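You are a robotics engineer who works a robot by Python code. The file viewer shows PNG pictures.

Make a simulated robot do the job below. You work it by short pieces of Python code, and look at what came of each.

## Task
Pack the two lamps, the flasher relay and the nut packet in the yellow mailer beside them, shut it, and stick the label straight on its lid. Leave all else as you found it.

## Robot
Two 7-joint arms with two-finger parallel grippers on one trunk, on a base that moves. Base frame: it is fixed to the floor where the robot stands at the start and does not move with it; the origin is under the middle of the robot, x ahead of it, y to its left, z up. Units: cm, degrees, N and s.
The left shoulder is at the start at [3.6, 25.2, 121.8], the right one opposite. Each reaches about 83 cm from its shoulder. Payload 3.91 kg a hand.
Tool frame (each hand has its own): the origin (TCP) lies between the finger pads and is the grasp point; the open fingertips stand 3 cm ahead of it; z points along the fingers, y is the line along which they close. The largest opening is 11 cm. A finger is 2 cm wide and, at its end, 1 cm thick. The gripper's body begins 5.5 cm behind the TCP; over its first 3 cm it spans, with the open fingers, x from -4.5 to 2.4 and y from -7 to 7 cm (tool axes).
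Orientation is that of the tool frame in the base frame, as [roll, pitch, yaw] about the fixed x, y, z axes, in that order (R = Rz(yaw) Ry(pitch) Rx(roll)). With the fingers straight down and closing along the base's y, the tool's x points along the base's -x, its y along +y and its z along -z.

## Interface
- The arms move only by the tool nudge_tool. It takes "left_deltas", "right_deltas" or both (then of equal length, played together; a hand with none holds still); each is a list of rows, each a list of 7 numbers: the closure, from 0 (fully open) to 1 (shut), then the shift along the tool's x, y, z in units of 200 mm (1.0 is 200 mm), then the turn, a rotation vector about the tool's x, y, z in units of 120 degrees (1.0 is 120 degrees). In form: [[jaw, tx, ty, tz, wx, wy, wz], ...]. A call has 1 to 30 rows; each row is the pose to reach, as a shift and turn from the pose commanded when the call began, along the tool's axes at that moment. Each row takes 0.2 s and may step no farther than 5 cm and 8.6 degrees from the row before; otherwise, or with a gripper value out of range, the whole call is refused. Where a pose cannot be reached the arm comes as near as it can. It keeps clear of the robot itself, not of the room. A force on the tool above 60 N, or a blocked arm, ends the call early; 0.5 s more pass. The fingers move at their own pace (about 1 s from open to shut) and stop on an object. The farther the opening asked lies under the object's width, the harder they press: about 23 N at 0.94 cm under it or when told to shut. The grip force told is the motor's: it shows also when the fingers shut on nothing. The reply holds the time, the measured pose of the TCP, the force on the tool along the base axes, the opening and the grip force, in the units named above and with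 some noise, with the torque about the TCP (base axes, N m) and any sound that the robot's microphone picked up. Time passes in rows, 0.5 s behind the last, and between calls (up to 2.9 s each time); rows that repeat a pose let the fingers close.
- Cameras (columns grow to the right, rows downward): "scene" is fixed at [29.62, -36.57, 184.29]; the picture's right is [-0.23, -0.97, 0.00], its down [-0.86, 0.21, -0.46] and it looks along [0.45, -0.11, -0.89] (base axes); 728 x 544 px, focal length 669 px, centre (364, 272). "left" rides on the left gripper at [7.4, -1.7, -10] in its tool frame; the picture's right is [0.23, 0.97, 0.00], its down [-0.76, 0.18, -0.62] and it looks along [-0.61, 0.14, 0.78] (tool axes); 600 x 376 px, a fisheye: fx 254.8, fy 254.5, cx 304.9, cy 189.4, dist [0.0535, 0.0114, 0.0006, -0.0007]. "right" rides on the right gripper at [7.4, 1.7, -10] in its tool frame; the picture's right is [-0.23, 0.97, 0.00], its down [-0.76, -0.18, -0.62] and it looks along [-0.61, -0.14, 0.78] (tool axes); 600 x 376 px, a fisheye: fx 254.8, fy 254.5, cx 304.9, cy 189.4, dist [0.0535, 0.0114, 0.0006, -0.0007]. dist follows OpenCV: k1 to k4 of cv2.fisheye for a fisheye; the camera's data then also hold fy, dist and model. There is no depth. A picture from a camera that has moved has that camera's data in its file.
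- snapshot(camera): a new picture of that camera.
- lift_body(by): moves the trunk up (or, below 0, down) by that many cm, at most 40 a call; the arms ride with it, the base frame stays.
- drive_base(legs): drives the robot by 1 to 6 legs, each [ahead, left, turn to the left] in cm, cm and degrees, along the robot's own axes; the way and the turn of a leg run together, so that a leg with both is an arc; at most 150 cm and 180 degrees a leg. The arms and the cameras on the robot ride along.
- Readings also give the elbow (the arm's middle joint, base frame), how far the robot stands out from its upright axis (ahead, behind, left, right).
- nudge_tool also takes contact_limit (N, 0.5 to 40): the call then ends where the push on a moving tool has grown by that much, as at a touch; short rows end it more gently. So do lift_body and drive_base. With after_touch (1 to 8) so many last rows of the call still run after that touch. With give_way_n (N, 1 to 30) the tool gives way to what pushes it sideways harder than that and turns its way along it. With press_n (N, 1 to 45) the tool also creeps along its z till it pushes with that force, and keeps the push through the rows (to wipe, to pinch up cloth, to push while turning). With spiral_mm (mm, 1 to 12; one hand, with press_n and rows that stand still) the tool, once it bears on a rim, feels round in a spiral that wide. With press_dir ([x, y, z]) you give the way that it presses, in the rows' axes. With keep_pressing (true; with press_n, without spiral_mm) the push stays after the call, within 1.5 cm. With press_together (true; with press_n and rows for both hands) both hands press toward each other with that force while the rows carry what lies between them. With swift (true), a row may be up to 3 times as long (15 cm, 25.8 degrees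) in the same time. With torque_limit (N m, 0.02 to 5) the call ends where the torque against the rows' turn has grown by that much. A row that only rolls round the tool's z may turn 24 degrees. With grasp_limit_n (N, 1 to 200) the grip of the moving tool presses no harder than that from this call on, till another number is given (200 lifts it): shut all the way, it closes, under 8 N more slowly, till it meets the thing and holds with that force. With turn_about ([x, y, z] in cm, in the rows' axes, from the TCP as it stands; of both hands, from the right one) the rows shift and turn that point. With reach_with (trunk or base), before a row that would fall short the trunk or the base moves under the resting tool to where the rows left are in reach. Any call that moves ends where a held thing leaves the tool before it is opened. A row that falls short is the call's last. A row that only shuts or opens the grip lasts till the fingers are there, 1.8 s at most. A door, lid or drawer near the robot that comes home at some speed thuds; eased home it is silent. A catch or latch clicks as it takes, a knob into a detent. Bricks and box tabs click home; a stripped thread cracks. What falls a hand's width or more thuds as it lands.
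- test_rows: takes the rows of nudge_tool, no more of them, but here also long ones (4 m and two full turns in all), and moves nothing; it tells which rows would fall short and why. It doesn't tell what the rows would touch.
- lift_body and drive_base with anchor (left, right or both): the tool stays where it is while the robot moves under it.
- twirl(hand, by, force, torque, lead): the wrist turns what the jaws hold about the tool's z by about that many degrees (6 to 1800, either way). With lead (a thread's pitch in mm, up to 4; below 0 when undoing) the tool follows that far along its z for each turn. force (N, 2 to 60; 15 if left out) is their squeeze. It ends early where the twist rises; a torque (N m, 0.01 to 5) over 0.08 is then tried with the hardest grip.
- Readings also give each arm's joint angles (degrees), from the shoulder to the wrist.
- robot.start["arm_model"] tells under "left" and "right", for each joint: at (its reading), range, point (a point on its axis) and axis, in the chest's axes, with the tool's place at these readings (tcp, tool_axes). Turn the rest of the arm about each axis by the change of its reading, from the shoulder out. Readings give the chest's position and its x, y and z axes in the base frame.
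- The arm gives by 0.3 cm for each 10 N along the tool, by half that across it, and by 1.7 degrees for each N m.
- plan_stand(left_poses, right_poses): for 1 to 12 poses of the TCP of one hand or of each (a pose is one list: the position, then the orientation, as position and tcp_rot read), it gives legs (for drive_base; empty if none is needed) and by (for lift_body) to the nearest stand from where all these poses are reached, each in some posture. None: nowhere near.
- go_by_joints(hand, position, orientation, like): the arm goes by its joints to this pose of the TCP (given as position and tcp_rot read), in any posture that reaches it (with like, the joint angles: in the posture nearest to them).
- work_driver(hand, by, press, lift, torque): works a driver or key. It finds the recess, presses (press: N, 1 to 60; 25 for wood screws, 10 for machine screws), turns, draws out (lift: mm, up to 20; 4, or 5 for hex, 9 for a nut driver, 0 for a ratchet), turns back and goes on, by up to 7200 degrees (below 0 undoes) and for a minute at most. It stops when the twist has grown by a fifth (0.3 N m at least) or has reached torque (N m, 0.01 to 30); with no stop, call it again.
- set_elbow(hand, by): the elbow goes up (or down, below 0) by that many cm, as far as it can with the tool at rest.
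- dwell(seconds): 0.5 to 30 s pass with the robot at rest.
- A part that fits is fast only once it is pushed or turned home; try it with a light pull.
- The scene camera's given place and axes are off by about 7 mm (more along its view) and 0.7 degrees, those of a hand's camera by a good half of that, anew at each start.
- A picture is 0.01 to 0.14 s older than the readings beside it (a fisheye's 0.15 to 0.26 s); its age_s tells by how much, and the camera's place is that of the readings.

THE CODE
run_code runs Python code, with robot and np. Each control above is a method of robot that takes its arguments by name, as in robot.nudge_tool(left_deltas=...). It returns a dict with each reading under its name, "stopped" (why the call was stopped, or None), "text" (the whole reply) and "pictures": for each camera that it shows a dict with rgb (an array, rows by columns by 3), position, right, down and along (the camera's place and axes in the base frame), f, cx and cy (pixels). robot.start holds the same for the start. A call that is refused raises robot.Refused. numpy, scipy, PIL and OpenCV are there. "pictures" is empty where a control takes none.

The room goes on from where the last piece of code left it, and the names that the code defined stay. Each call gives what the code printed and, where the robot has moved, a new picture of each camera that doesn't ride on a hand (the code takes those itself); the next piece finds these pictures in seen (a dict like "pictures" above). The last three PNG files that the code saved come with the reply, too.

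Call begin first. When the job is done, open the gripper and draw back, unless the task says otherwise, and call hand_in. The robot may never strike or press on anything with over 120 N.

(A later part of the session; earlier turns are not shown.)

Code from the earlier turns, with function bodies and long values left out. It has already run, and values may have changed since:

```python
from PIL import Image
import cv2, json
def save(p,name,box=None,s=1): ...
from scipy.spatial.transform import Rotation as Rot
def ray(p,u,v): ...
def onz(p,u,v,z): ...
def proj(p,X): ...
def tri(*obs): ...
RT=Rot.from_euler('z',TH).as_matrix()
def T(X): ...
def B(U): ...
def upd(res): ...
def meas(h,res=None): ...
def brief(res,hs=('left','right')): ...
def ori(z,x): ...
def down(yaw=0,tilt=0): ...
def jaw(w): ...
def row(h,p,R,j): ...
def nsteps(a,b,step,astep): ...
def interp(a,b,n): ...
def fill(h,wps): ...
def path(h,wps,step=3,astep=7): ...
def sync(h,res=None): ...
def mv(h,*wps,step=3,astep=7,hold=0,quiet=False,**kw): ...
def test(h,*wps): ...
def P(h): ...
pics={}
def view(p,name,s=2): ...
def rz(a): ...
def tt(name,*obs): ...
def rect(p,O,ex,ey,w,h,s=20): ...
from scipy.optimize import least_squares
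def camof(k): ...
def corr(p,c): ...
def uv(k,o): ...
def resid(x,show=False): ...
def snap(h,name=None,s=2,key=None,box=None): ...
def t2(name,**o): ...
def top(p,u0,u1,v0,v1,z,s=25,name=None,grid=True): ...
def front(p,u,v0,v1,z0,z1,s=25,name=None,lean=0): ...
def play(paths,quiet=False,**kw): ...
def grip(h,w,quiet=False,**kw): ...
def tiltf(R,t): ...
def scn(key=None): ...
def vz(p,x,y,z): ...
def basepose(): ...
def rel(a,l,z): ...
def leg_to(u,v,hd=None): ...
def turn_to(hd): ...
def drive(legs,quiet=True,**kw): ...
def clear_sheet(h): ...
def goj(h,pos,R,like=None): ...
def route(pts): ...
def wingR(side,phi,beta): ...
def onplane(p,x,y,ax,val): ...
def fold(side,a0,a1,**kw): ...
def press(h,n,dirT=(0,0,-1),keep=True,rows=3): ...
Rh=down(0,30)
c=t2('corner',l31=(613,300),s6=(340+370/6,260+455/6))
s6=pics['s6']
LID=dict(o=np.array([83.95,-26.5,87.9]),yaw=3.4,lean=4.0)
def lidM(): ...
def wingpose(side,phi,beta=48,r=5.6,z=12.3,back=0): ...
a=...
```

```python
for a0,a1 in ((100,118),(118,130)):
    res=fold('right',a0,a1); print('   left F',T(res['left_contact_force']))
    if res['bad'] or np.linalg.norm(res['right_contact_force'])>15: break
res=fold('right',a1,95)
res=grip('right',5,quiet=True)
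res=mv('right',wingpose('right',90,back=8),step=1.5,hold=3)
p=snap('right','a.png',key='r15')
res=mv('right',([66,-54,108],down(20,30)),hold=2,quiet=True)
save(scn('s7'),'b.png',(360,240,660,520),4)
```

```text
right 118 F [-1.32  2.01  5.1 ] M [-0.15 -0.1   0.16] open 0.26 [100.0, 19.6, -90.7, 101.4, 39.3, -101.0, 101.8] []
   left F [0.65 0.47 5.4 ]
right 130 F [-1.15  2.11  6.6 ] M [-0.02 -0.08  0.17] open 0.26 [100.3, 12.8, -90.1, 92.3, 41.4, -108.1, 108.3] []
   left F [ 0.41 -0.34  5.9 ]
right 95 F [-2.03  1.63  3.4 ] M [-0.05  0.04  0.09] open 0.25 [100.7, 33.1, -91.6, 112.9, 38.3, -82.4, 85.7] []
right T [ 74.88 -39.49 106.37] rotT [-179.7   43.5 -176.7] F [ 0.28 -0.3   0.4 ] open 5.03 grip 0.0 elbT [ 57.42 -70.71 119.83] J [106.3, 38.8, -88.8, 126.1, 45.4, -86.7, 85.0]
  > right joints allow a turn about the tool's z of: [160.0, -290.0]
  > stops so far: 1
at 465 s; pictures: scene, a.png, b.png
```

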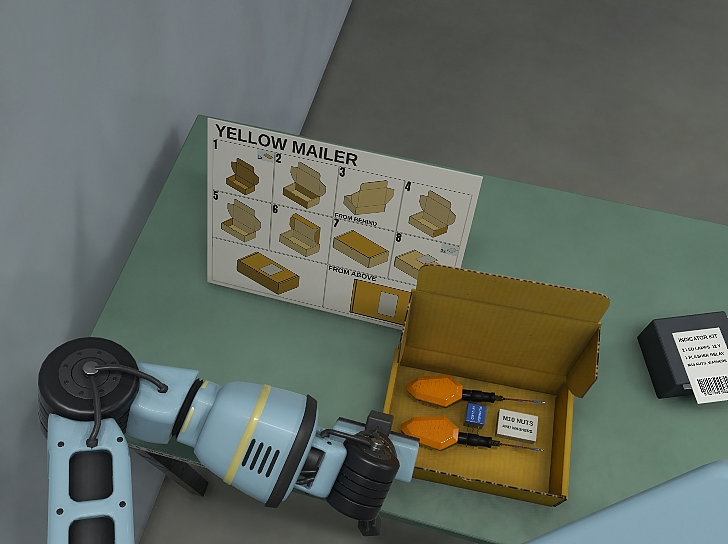

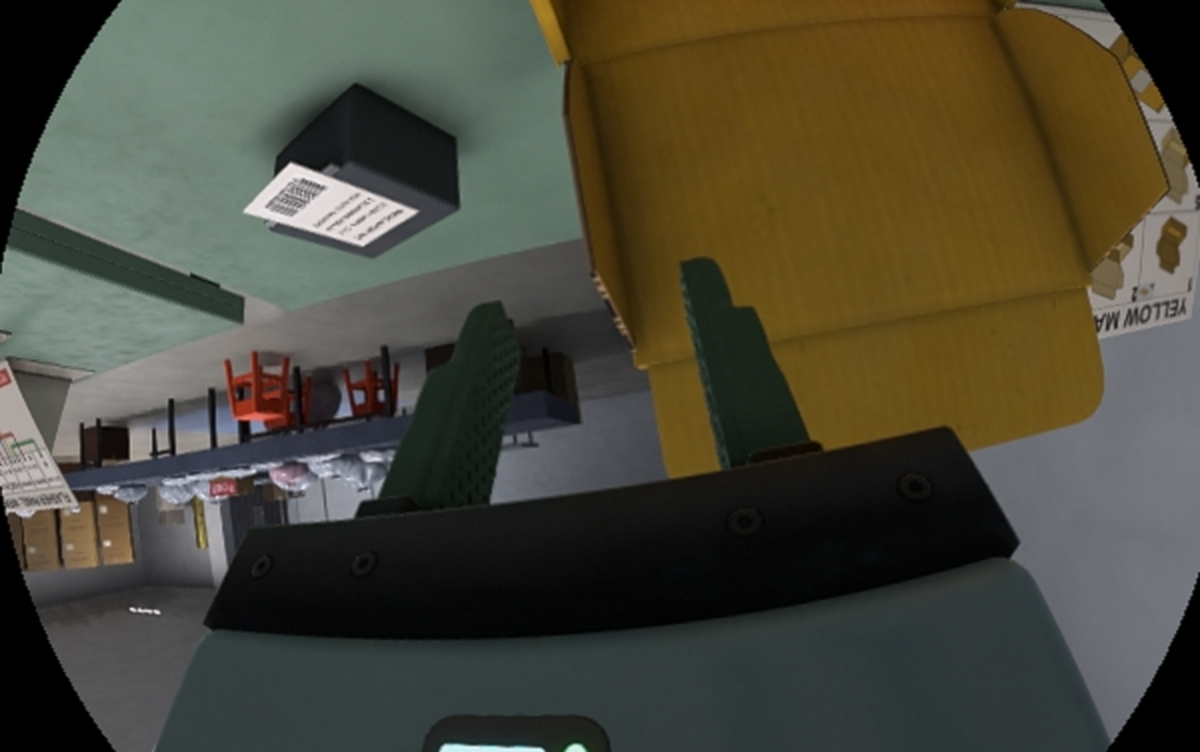

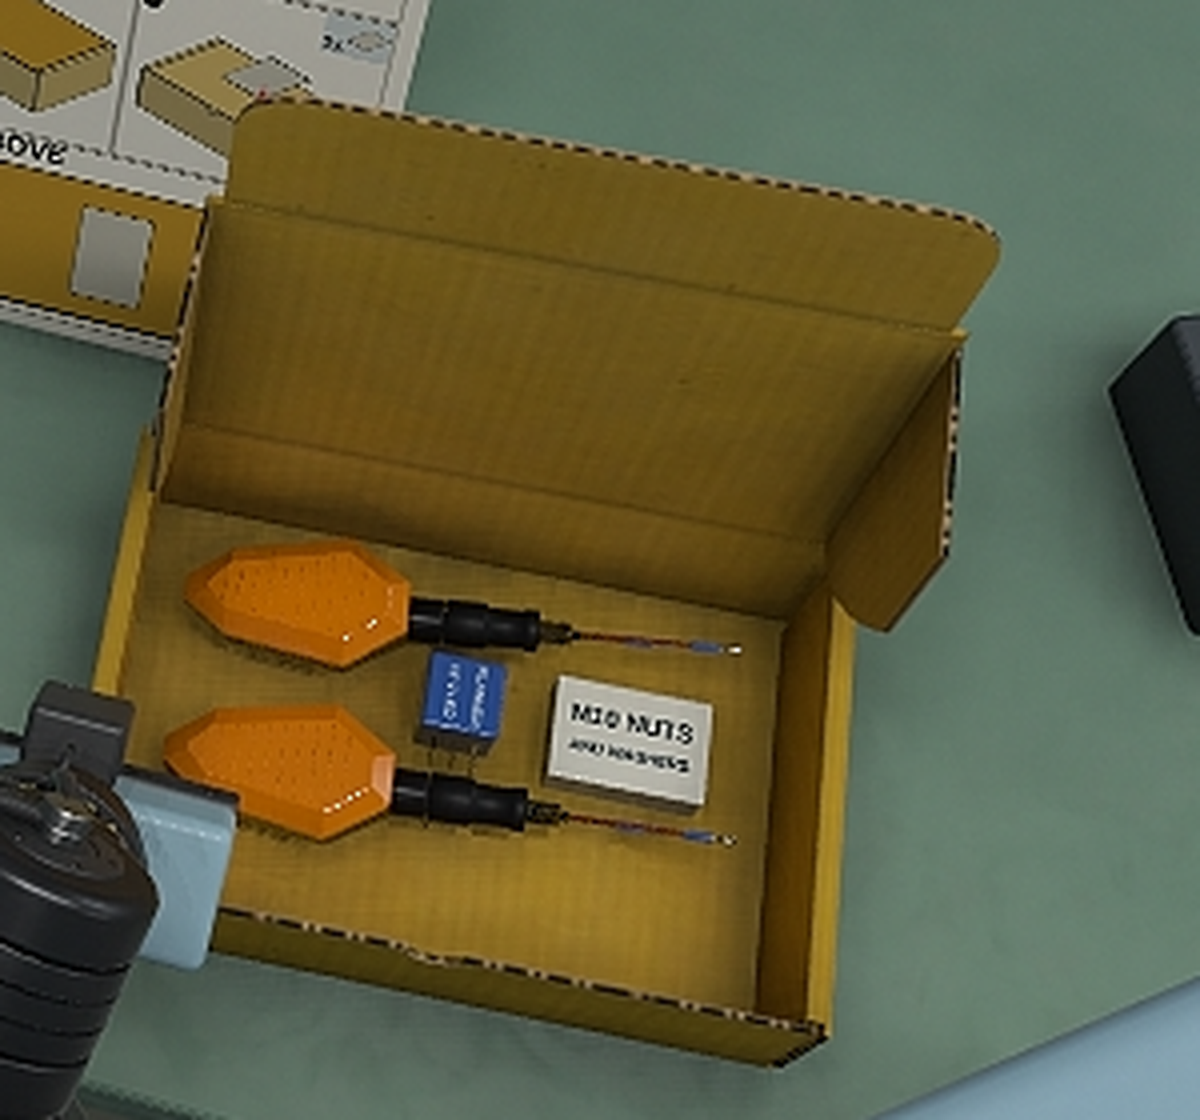

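```python
Z4=lambda x,y:(360+x/4,240+y/4)
c=t2('Rcorner',r15=(591,273),s7=Z4(946,552))
a=t2('lidTR',r15=(638,367),s7=Z4(968,335))
b=t2('lidTL',r15=(1094,286),s7=Z4(208,198))
d=t2('Lcorner',r15=(1168,192),s7=Z4(163,388))
yaw=np.degrees(np.arctan2(a[0]-b[0],b[1]-a[1])); print('yaw',yaw)
print('R',np.degrees(np.arctan2(a[0]-c[0],a[1]-c[1]))+yaw,'L',np.degrees(np.arctan2(b[0]-d[0],d[1]-b[1]))-yaw)
top(pics['s7'],60,90,-48,-6,87.9,s=28,name='c.png');
```

```text
Rcorner [ 79.44 -39.56 102.16] [0.03 0.03]
lidTR [ 85.94 -38.74 104.73] [0.04 0.04]
lidTL [ 84.29 -13.8  104.8 ] [0.03 0.03]
Lcorner [ 78.16 -13.77 102.28] [0.18 0.18]
yaw 3.776434651891335
R 86.56524891844045 L 85.93611776289703
at 465 s; pictures: c.png
```

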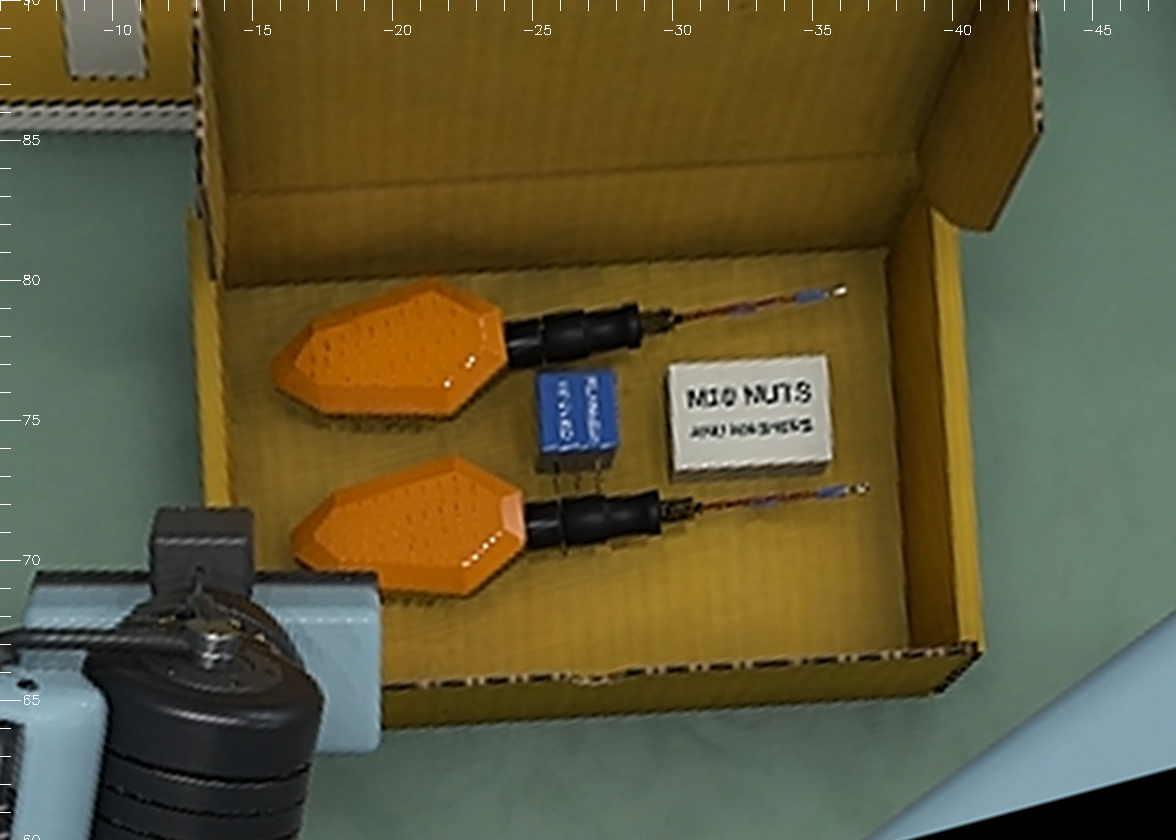

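```python
LID=dict(o=np.array([84.0,-26.35,87.9]),yaw=3.6,lean=4.0)
def flappose(phi,beta=30,r=6.0,lat=-2.0,back=0):
    f=np.radians(phi);b=np.radians(beta);M=lidM()
    er=np.array([-np.sin(f),0,np.cos(f)]);el=np.array([0,-1.,0])
    R=ori(M@(-(np.cos(b)*er+np.sin(b)*el)),M@(np.cos(b)*el-np.sin(b)*er))
    return LID['o']+M@(np.array([0,lat,16.85])+er*r)-back*T(R[:,2]),R
print(flappose(0,r=0,lat=12.5)[0],flappose(0,r=0,lat=-12.5)[0])
test('right',([70,-45,118],down(60,30)),flappose(0,back=5),flappose(0),*[flappose(a) for a in (25,50,75,100)],flappose(70),flappose(70,back=6))
```

```text
[ 84.39 -13.8  104.71] [ 85.96 -38.75 104.71]
every row is in reach
at 465 s; pictures: scene
```

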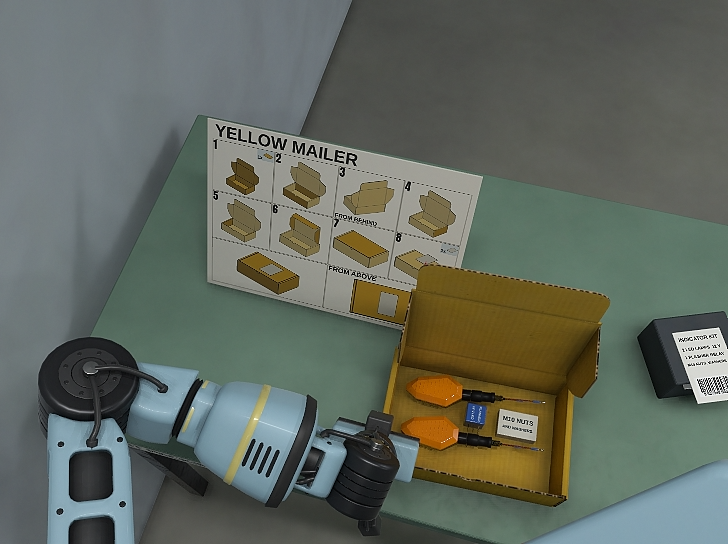

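```python
res=mv('right',([70,-45,119],down(60,30),3.0),flappose(0,back=7),hold=2)
p=snap('right','a.png',key='r16')
for lat in (-6,-2,4):
    X=flappose(0,r=6.7,lat=lat)[0]; print(X,proj(p,B(X))*2)
```

```text
right T [ 86.49 -31.77 116.73] rotT [175.5  30.  -88.5] F [-0.97  0.73  0.2 ] open 3.05 grip 0.0 elbT [ 62.24 -55.78 125.11] J [115.1, 11.5, -75.7, 47.2, 111.2, -91.7, -52.8]
  > right joints allow a turn about the tool's z of: [230.0, -120.0]
  > stops so far: 1
[ 86.02 -32.24 111.39] [571.28 191.36]
[ 85.77 -28.24 111.39] [600.1  264.96]
[ 85.39 -22.25 111.39] [627.38 335.73]
at 469 s; pictures: scene, a.png
```

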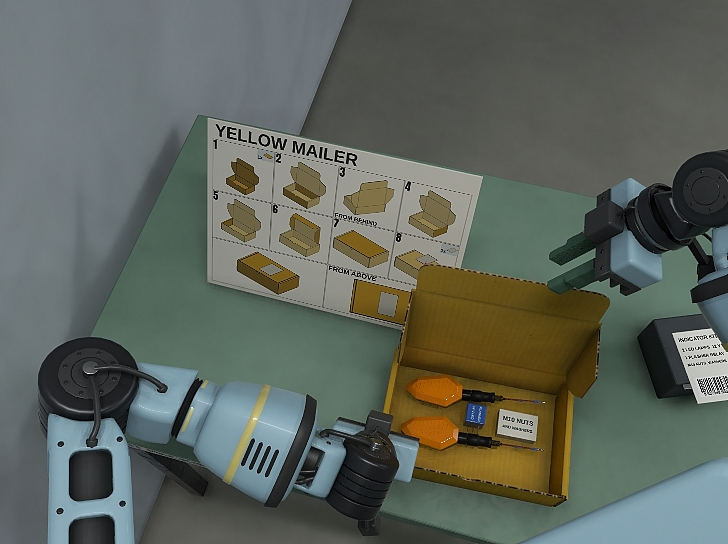

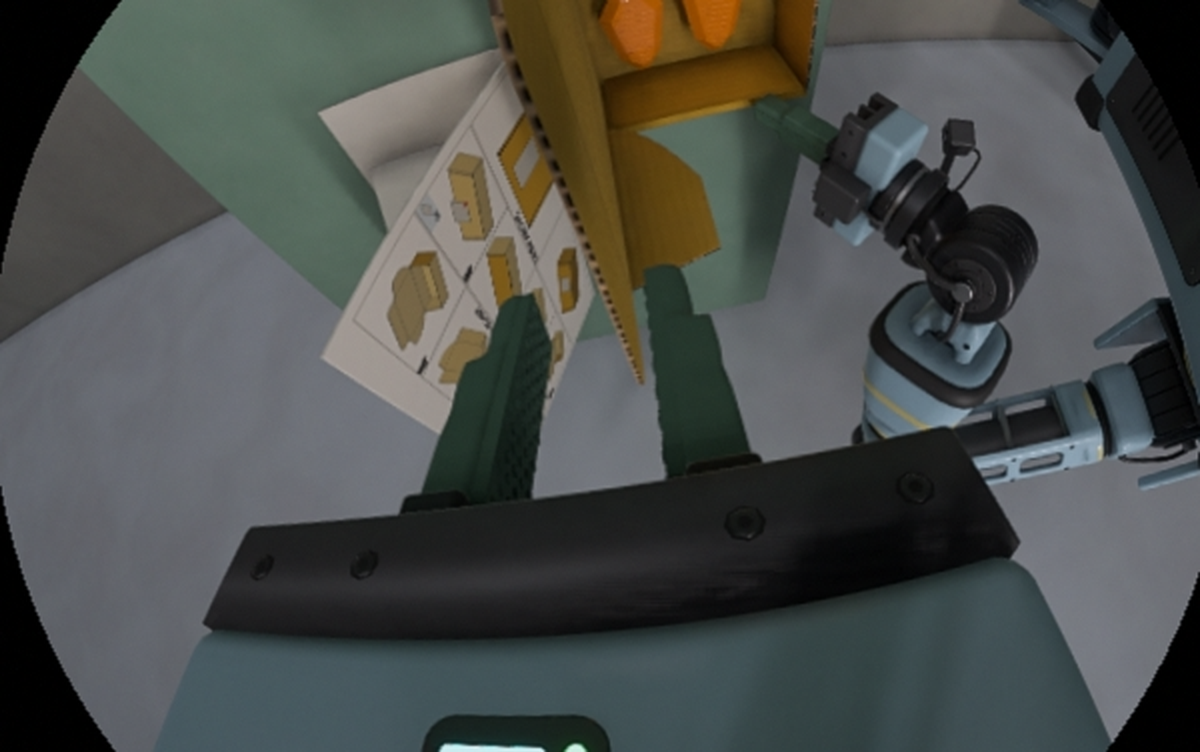

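```python
LID['lean']=4.4
def ffold(a0,a1,**kw):
    n=int(np.ceil(abs(a1-a0)/5))
    res=mv('right',*[flappose(a,**kw) for a in np.linspace(a0,a1,n+1)[1:]],hold=3,quiet=True,step=3,astep=8)
    s='right';print(a1,'F',T(res[s+'_contact_force']),'M',T(res[s+'_wrist_torque']),'open',res[s+'_opening'],res[s+'_joint angles'],'elb',T(res[s+'_elbow']),'leftF',T(res['left_contact_force']))
    return res
res=mv('right',flappose(0),step=1,hold=2,contact_limit=4)
res=grip('right',0,grasp_limit_n=18)
for a in (0,25,50,75):
    res=ffold(a,a+25)
    if res['bad'] or np.linalg.norm(res['right_contact_force'])>15: break
snap('right','a.png')
```

```text
right T [ 85.78 -28.29 110.75] rotT [175.   29.8 -88.8] F [ 0.2   0.68 -0.7 ] open 3.05 grip 0.1 elbT [ 62.78 -55.24 122.13] J [109.7, 10.0, -78.1, 51.4, 109.3, -84.6, -50.6]
  > right joints allow a turn about the tool's z of: [230.0, -120.0]
  > stops so far: 1
right T [ 85.84 -28.32 110.7 ] rotT [174.7  29.8 -89. ] F [-0.16 -0.54 -0.3 ] open 0.24 grip 23.0 elbT [ 63.13 -55.31 122.07] J [109.6, 9.7, -78.1, 50.7, 109.3, -85.0, -50.7]
  > right joints allow a turn about the tool's z of: [230.0, -120.0]
  > stops so far: 1
25 F [-0.83 -3.07  0.3 ] M [-0.17  0.4   0.14] open 0.24 [109.1, 24.4, -81.8, 85.9, 91.0, -63.3, -37.9] elb [ 61.2  -63.22 121.3 ] leftF [-0.21  2.05  6.  ]
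50 F [-1.32 -1.97  0.  ] M [-0.16  0.34  0.21] open 0.24 [105.5, 32.2, -86.8, 107.5, 54.9, -50.0, -19.5] elb [ 59.44 -67.55 119.28] leftF [-0.29  2.    6.8 ]
75 F [-1.12  2.69  0.3 ] M [-0.13  0.3  -0.07] open 0.24 [91.4, 35.1, -85.9, 116.6, 8.1, -48.5, -6.8] elb [ 57.1  -68.82 112.4 ] leftF [ 1.55 -0.75  7.4 ]
100 F [-1.69  1.01  1.6 ] M [-0.07  0.03  0.  ] open 0.24 [71.9, 33.5, -79.9, 111.3, -39.5, -41.2, 2.3] elb [ 53.42 -68.15 103.52] leftF [-0.47 -0.6   8.2 ]
at 480 s; pictures: scene, a.png
```

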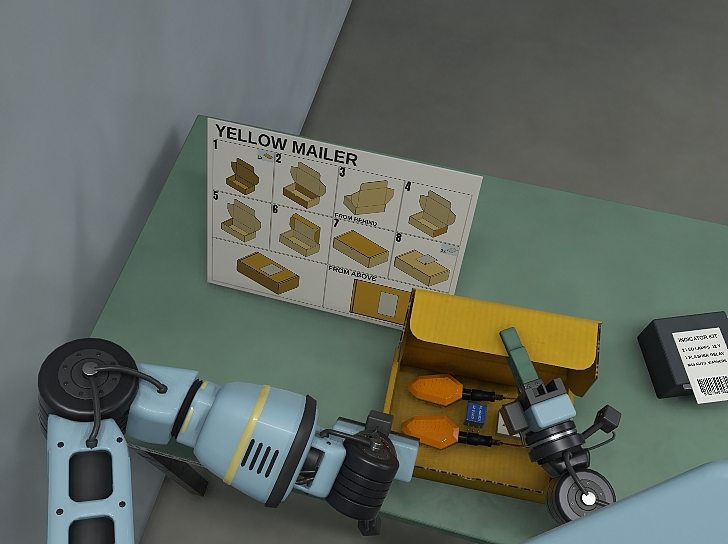

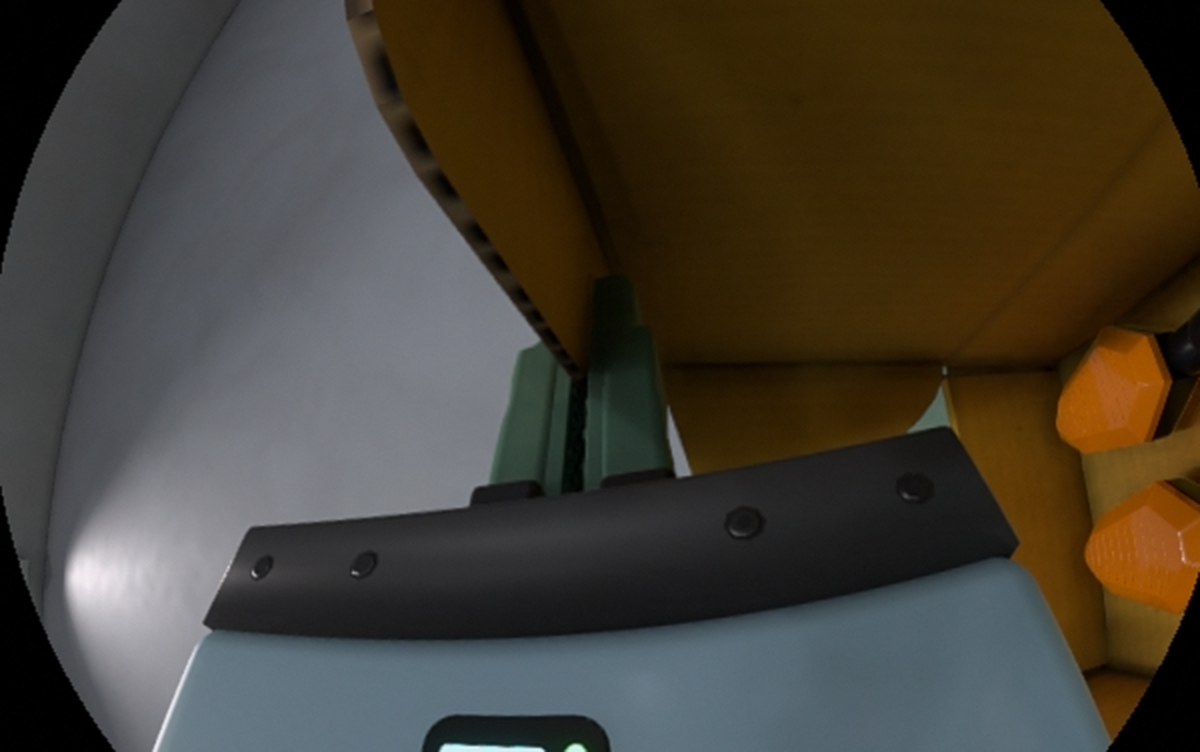

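```python
res=ffold(100,108)
res=ffold(108,74)
res=grip('right',4,quiet=True)
res=mv('right',flappose(70,back=7),step=1.5,hold=3)
p=snap('right','a.png',key='r17')
res=mv('right',([72,-47,108],down(70,45),8),([78,-55,108],down(90,50)),hold=3)
p=snap('right','b.png',key='r18')
```

```text
108 F [-1.26  1.48  1.1 ] M [-0.04  0.07  0.22] open 0.24 [67.3, 32.0, -78.2, 106.5, -57.3, -38.8, 10.4] elb [ 52.05 -67.48 101.34] leftF [0.31 0.06 8.1 ]
74 F [0.02 3.31 0.1 ] M [-0.15  0.07 -0.03] open 0.24 [90.8, 35.1, -84.4, 116.9, 10.8, -49.2, -8.6] elb [ 57.18 -69.07 111.95] leftF [-0.02 -2.06  6.6 ]
right T [ 74.68 -32.35 109.74] rotT [-111.5   11.8  -59. ] F [ 0.43  0.46 -0.7 ] open 4.0 grip 0.0 elbT [ 54.86 -72.95 114.55] J [94.5, 43.5, -82.7, 130.1, 20.3, -55.1, -9.3]
  > right joints allow a turn about the tool's z of: [250.0, -230.0]
  > stops so far: 1
right T [ 78.17 -55.06 107.89] rotT [179.7  50.1 -89.9] F [-0.14  0.26  0.1 ] open 8.05 grip 0.0 elbT [ 49.39 -79.05 117.08] J [95.7, 58.3, -71.6, 83.4, 128.9, -77.1, -69.6]
  > right joints allow a turn about the tool's z of: [260.0, -110.0]
  > stops so far: 1
at 490 s; pictures: scene, a.png, b.png
```

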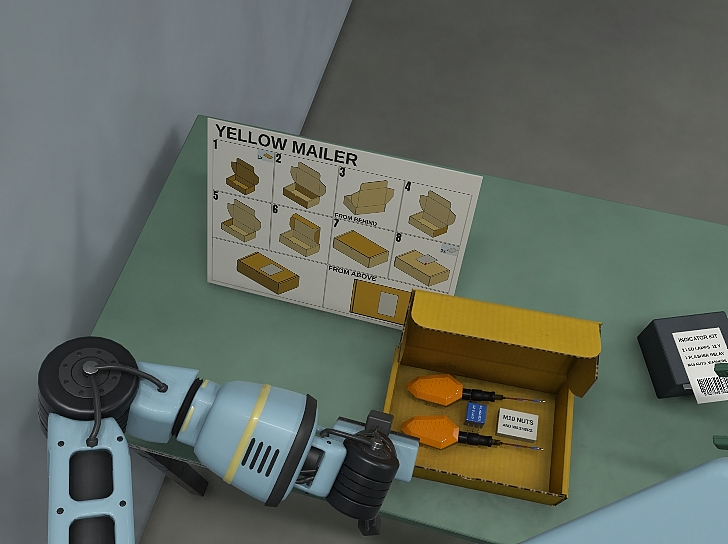

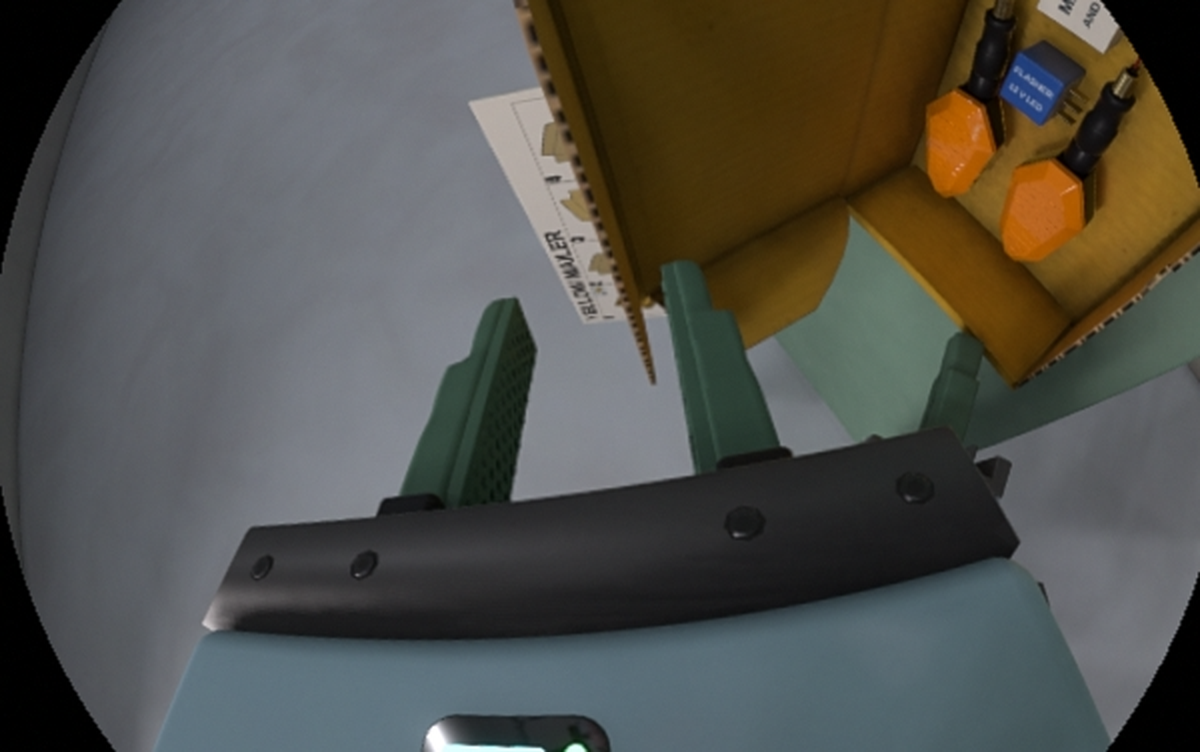

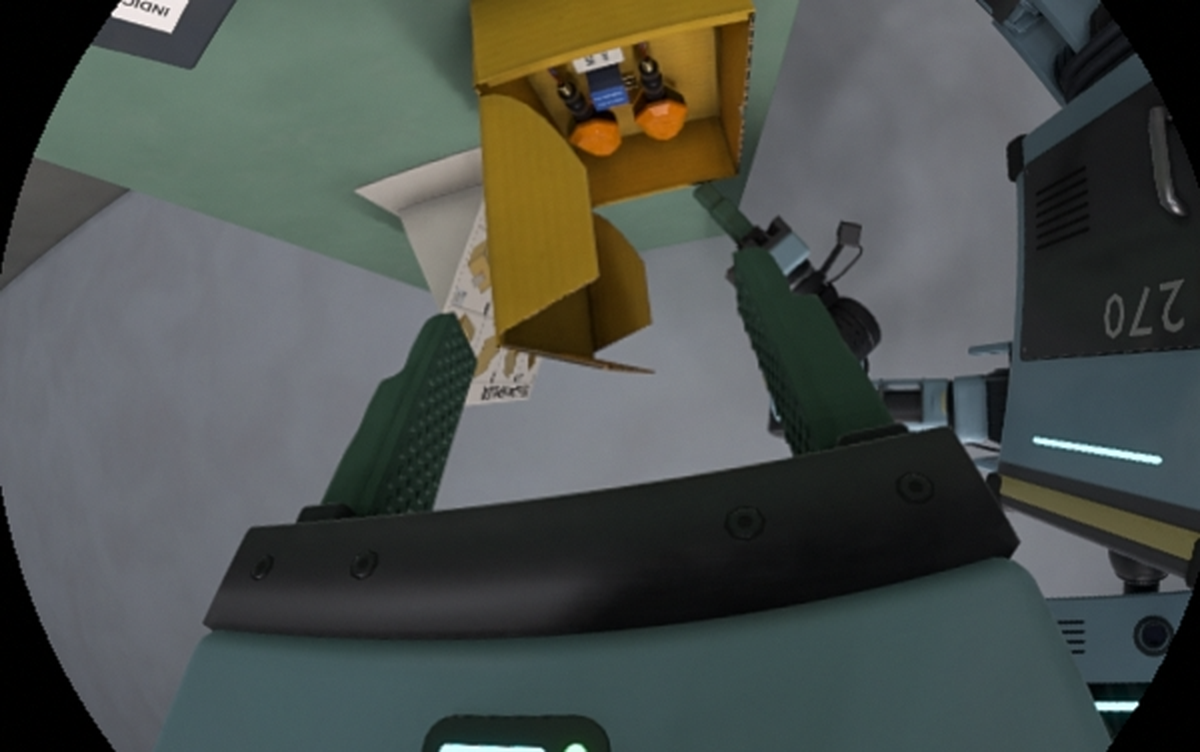

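```python
def sq(wf,h,c,beta=10,lat=-1.5):
    b=np.radians(beta);M=lidM();er=np.array([0,0,1.]);el=np.array([0,-1.,0])
    R=ori(M@(-(np.cos(b)*er+np.sin(b)*el)),M@(np.cos(b)*el-np.sin(b)*er))
    return LID['o']+M@np.array([-(wf-0.15-c)/2,lat,16.85+h+3*np.cos(b)+0.7*np.sin(b)]),R,wf+0.15+c
for q in [(500,346),(653,372)]: print(onplane(pics['r18'],q[0]/2,q[1]/2,1,-38.6))
test('right',([78,-48,116],down(90,30)),sq(4.5,4.5,0.9),sq(2.5,-3.8,0.05))
res=mv('right',([78,-48,116],down(90,30),5.55),sq(4.5,4.5,0.9),hold=2)
res=mv('right',sq(4.5,2.3,0.9),step=1,hold=1,quiet=True)
res=mv('right',sq(4.5,0,0.9),step=0.5,hold=2,contact_limit=12)
p=snap('right','a.png',key='r19')
```

```text
[ 86.18 -38.6  104.66]
[ 77.51 -38.6  107.88]
every row is in reach
right T [ 84.37 -27.85 112.57] rotT [175.1  10.2 -87.2] F [-0.02  0.45 -0.8 ] open 5.59 grip 0.0 elbT [ 62.64 -50.14 125.96] J [117.9, 1.6, -87.0, 45.7, 105.2, -95.6, -47.3]
  > right joints allow a turn about the tool's z of: [220.0, -120.0]
  > stops so far: 1
right T [ 83.58 -28.01 107.87] rotT [175.6  10.3 -87.1] F [-0.22 -0.01  2.3 ] open 5.6 grip 0.1 elbT [ 62.71 -52.25 124.08] J [114.8, 5.1, -89.9, 53.5, 104.8, -89.8, -44.3]
  > right joints allow a turn about the tool's z of: [220.0, -120.0]
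  > stops so far: 1
at 496 s; pictures: scene, a.png
```

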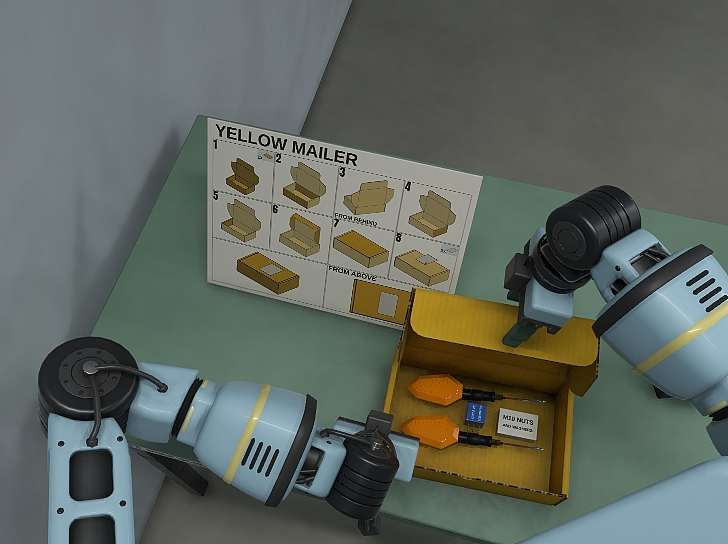

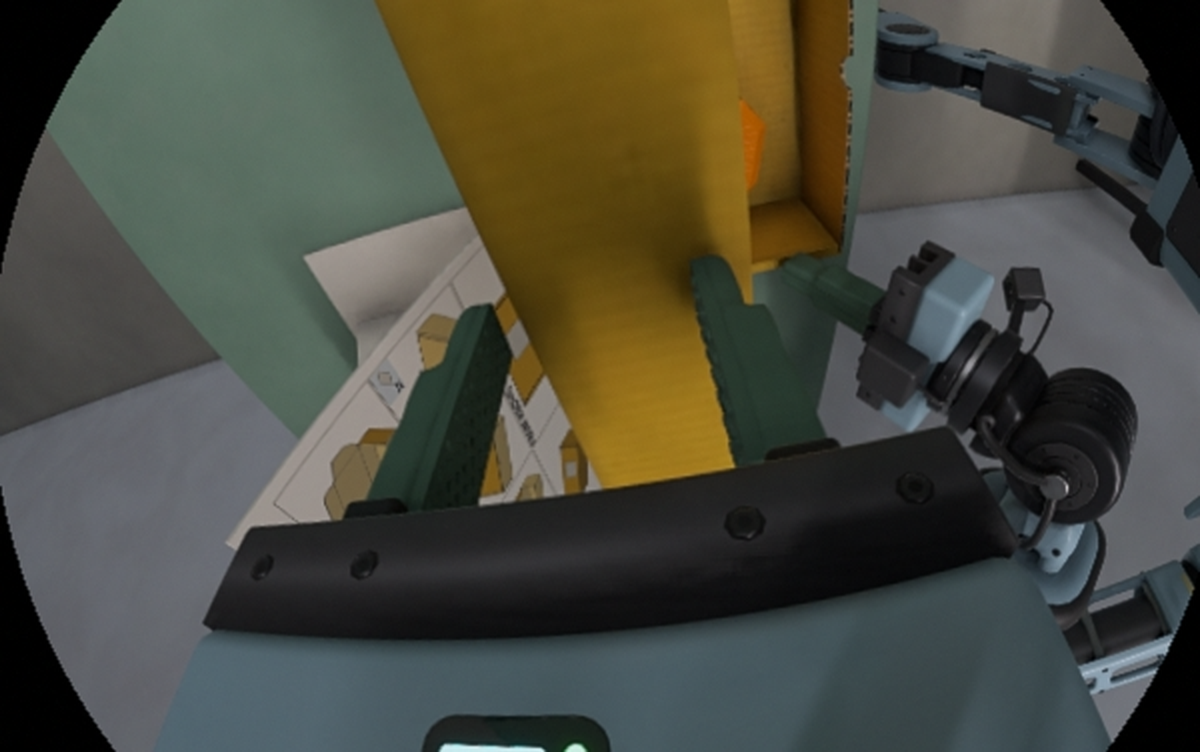

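```python
steps=[(4.28,-1.4,0.6),(3.9,-2.26,0.25),(3.44,-2.9,0.1),(3.0,-3.35,0.05),(2.5,-3.75,0.0)]
for st in steps:
    res=mv('right',sq(*st),step=0.5,hold=2,quiet=True)
    print(st,'F',T(res['right_contact_force']),'open',res['right_opening'],round(st[0]+.15+st[2],2),'grip',res['right_grip_force'],T(meas('right')[0])-sq(*st)[0])
    if res['bad'] or np.linalg.norm(res['right_contact_force'])>14: break
p=snap('right','a.png',key='r20'); p=snap('left',key='l32'); view(p,'b.png')
```

```text
(4.28, -1.4, 0.6) F [ 0.15 -1.74  3.2 ] open 5.03 5.03 grip 0.8 [0.03 0.16 0.16]
(3.9, -2.26, 0.25) F [-1.42 -0.32  5.5 ] open 4.37 4.3 grip 0.6 [ 0.15 -0.02  0.28]
(3.44, -2.9, 0.1) F [-0.61 -0.56  6.9 ] open 3.7 3.69 grip 1.1 [0.11 0.03 0.36]
(3.0, -3.35, 0.05) F [-0.24 -0.81  8.1 ] open 3.28 3.2 grip 1.9 [0.08 0.02 0.44]
(2.5, -3.75, 0.0) F [-0.37 -1.   10.3 ] open 2.86 2.65 grip 3.8 [0.17 0.07 0.51]
at 500 s; pictures: scene, a.png, b.png
```

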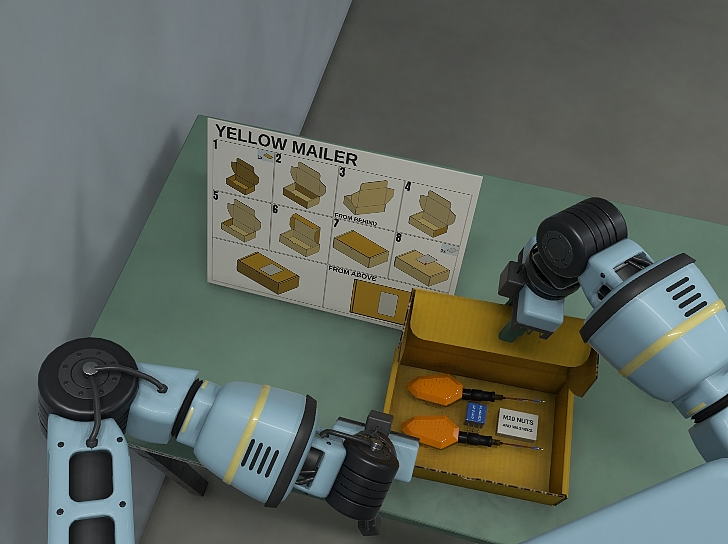

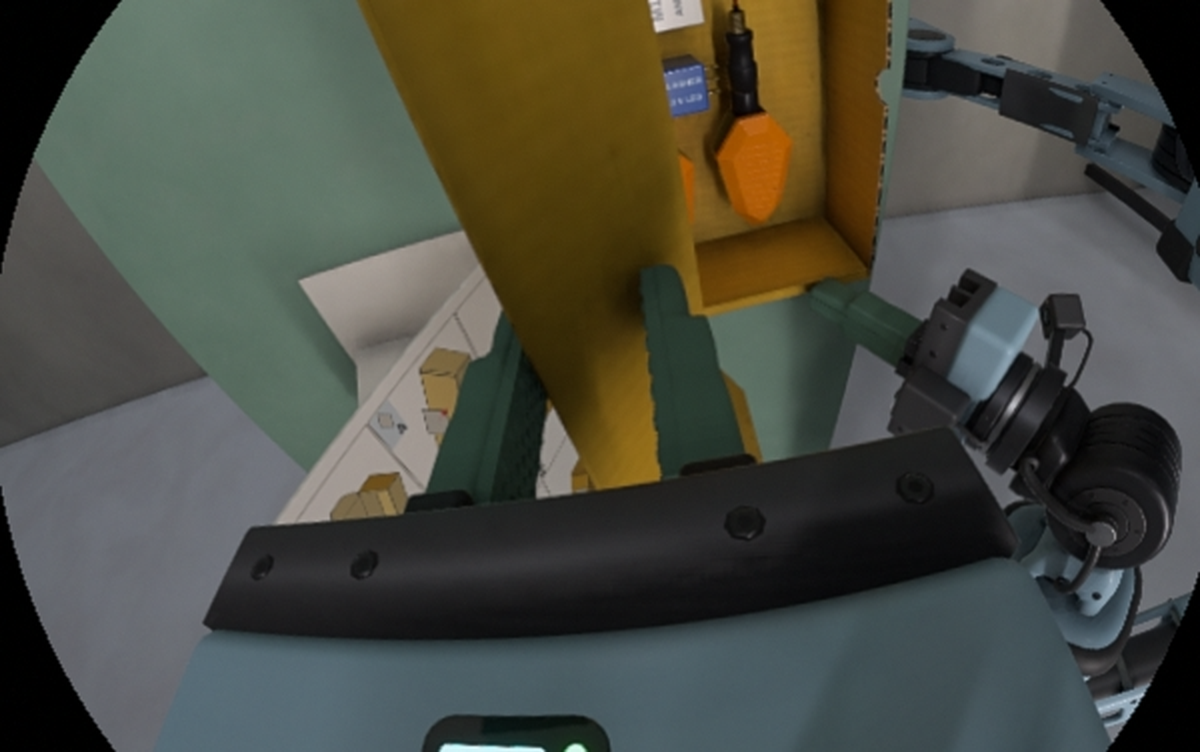

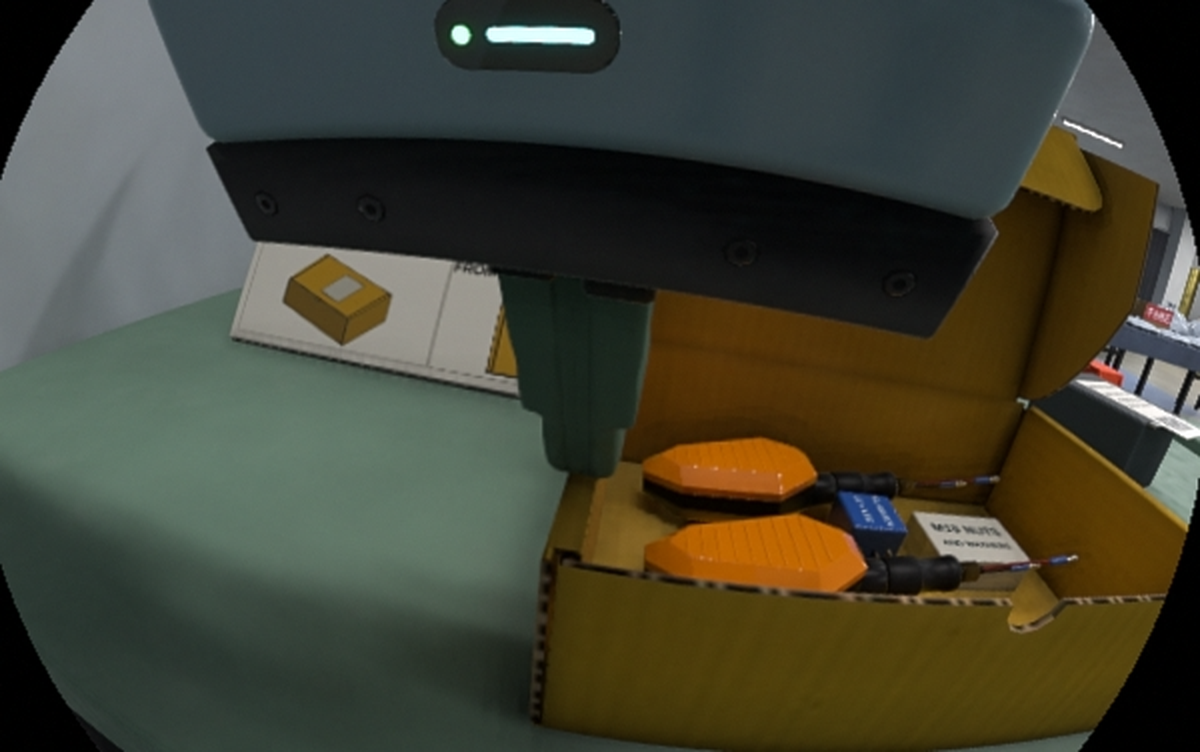

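```python
def line_err(p,pix,A,Dv):
    o,d=ray(p,pix[0]/2,pix[1]/2);o=T(o);d=T(d);n=np.cross(d,Dv);n/=np.linalg.norm(n);return (A-o)@n
def fit_flap(p,crease_px,edge_px,phi0=120):
    def f(x):
        M=(Rot.from_euler('z',LID['yaw'],degrees=True)*Rot.from_euler('y',x[0],degrees=True)).as_matrix();fr=np.radians(x[1])
        C=LID['o']+M@[0.12,0,16.9];E=LID['o']+M@(np.array([0,0,16.85])+6.7*np.array([-np.sin(fr),0,np.cos(fr)])+0.15*np.array([-np.cos(fr),0,-np.sin(fr)])*-1)
        return [line_err(p,q,C,M[:,1]) for q in crease_px]+[line_err(p,q,E,M[:,1]) for q in edge_px]
    s=least_squares(f,[4,phi0]);print('lean,phi',s.x,s.fun);return s.x
fit_flap(pics['r19'],[(376,0),(480,238),(590,465)],[(729,0),(749,190)],90)
fit_flap(pics['r20'],[(358,0),(470,235),(580,460)],[(647,0),(680,160),(695,260)],140)
```

```text
lean,phi [ 4.71 82.01] [ 0.05 -0.01 -0.04 -0.02  0.02]
lean,phi [  4.63 139.83] [ 0.02  0.05 -0.06 -0.02  0.03 -0.02]
at 500 s; pictures: none, as the robot has not moved
```

```python
st=(1.9,-4.05,0.0)
res=mv('right',sq(*st),step=0.5,hold=2,quiet=True)
print(st,'F',T(res['right_contact_force']),'open',res['right_opening'],'grip',res['right_grip_force'],T(meas('right')[0])-sq(*st)[0])
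p=snap('right','a.png',key='r21')
```

```text
(1.9, -4.05, 0.0) F [-2.59 -2.55 18.  ] open 2.79 grip 17.8 [0.12 0.06 0.88]
at 501 s; pictures: scene, a.png
```

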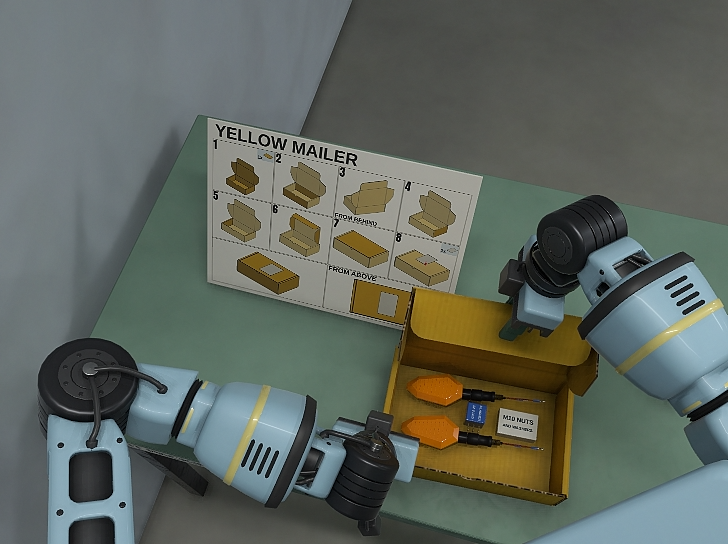

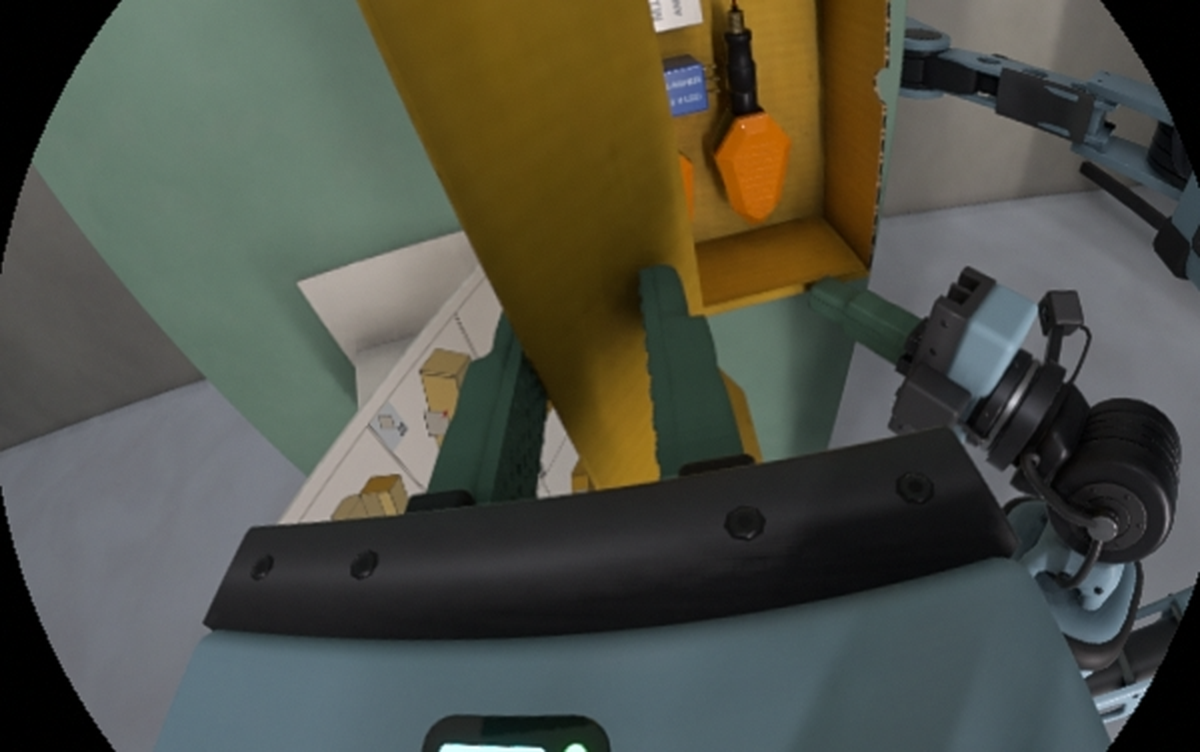

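```python
for st in [(2.6,-3.3,0.15),(3.44,-2.7,0.25),(4.0,-2.0,0.4),(4.5,-1.0,0.8),(4.5,1.5,0.9),(4.5,4,0.9)]:
    res=mv('right',sq(*st),step=0.7,hold=1,quiet=True)
brief(res)
res=mv('right',([80,-45,114],down(90,30),8),([78,-55,108],down(90,50)),hold=3,quiet=True)
p=snap('right','a.png',key='r22')
def side(p,v,u0,u1,z0,z1,s=30,name=None):
    im=rect(p,[u0,v,z1],[1,0,0],[0,0,-1],u1-u0,z1-z0,s).copy()
    for z in range(int(np.ceil(z0)),int(z1)+1):
        y=int((z1-z)*s); cv2.line(im,(0,y),(10 if z%5 else 20,y),(255,255,255),1)
        if z%5==0: cv2.putText(im,str(z),(22,y+4),0,.45,(255,255,255),1)
    for u in range(int(np.ceil(u0)),int(u1)+1):
        x=int((u-u0)*s); cv2.line(im,(x,0),(x,10 if u%5 else 20),(255,255,255),1)
        if u%5==0: cv2.putText(im,str(u),(x-10,34),0,.45,(255,255,255),1)
    if name: Image.fromarray(im).save(name)
side(p,-38.8,60,92,80,110,name='b.png')
```

```text
left T [ 68.33 -13.91  90.92] rotT [-179.7   30.3  180. ] F [-0.59 -1.01  9.  ] open 0.0 grip 16.8 elbT [ 57.73  15.36 115.97] J [101.6, 36.5, -109.3, 126.4, 40.0, -78.4, 100.7]
right T [ 84.21 -27.86 111.92] rotT [175.6   9.8 -87.6] F [0.67 0.02 0.2 ] open 5.51 grip 0.2 elbT [ 62.32 -50.63 125.98] J [117.6, 2.5, -87.7, 47.5, 105.2, -94.4, -46.2]
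  > right joints allow a turn about the tool's z of: [220.0, -120.0]
  > stops so far: 1
at 509 s; pictures: scene, a.png, b.png
```

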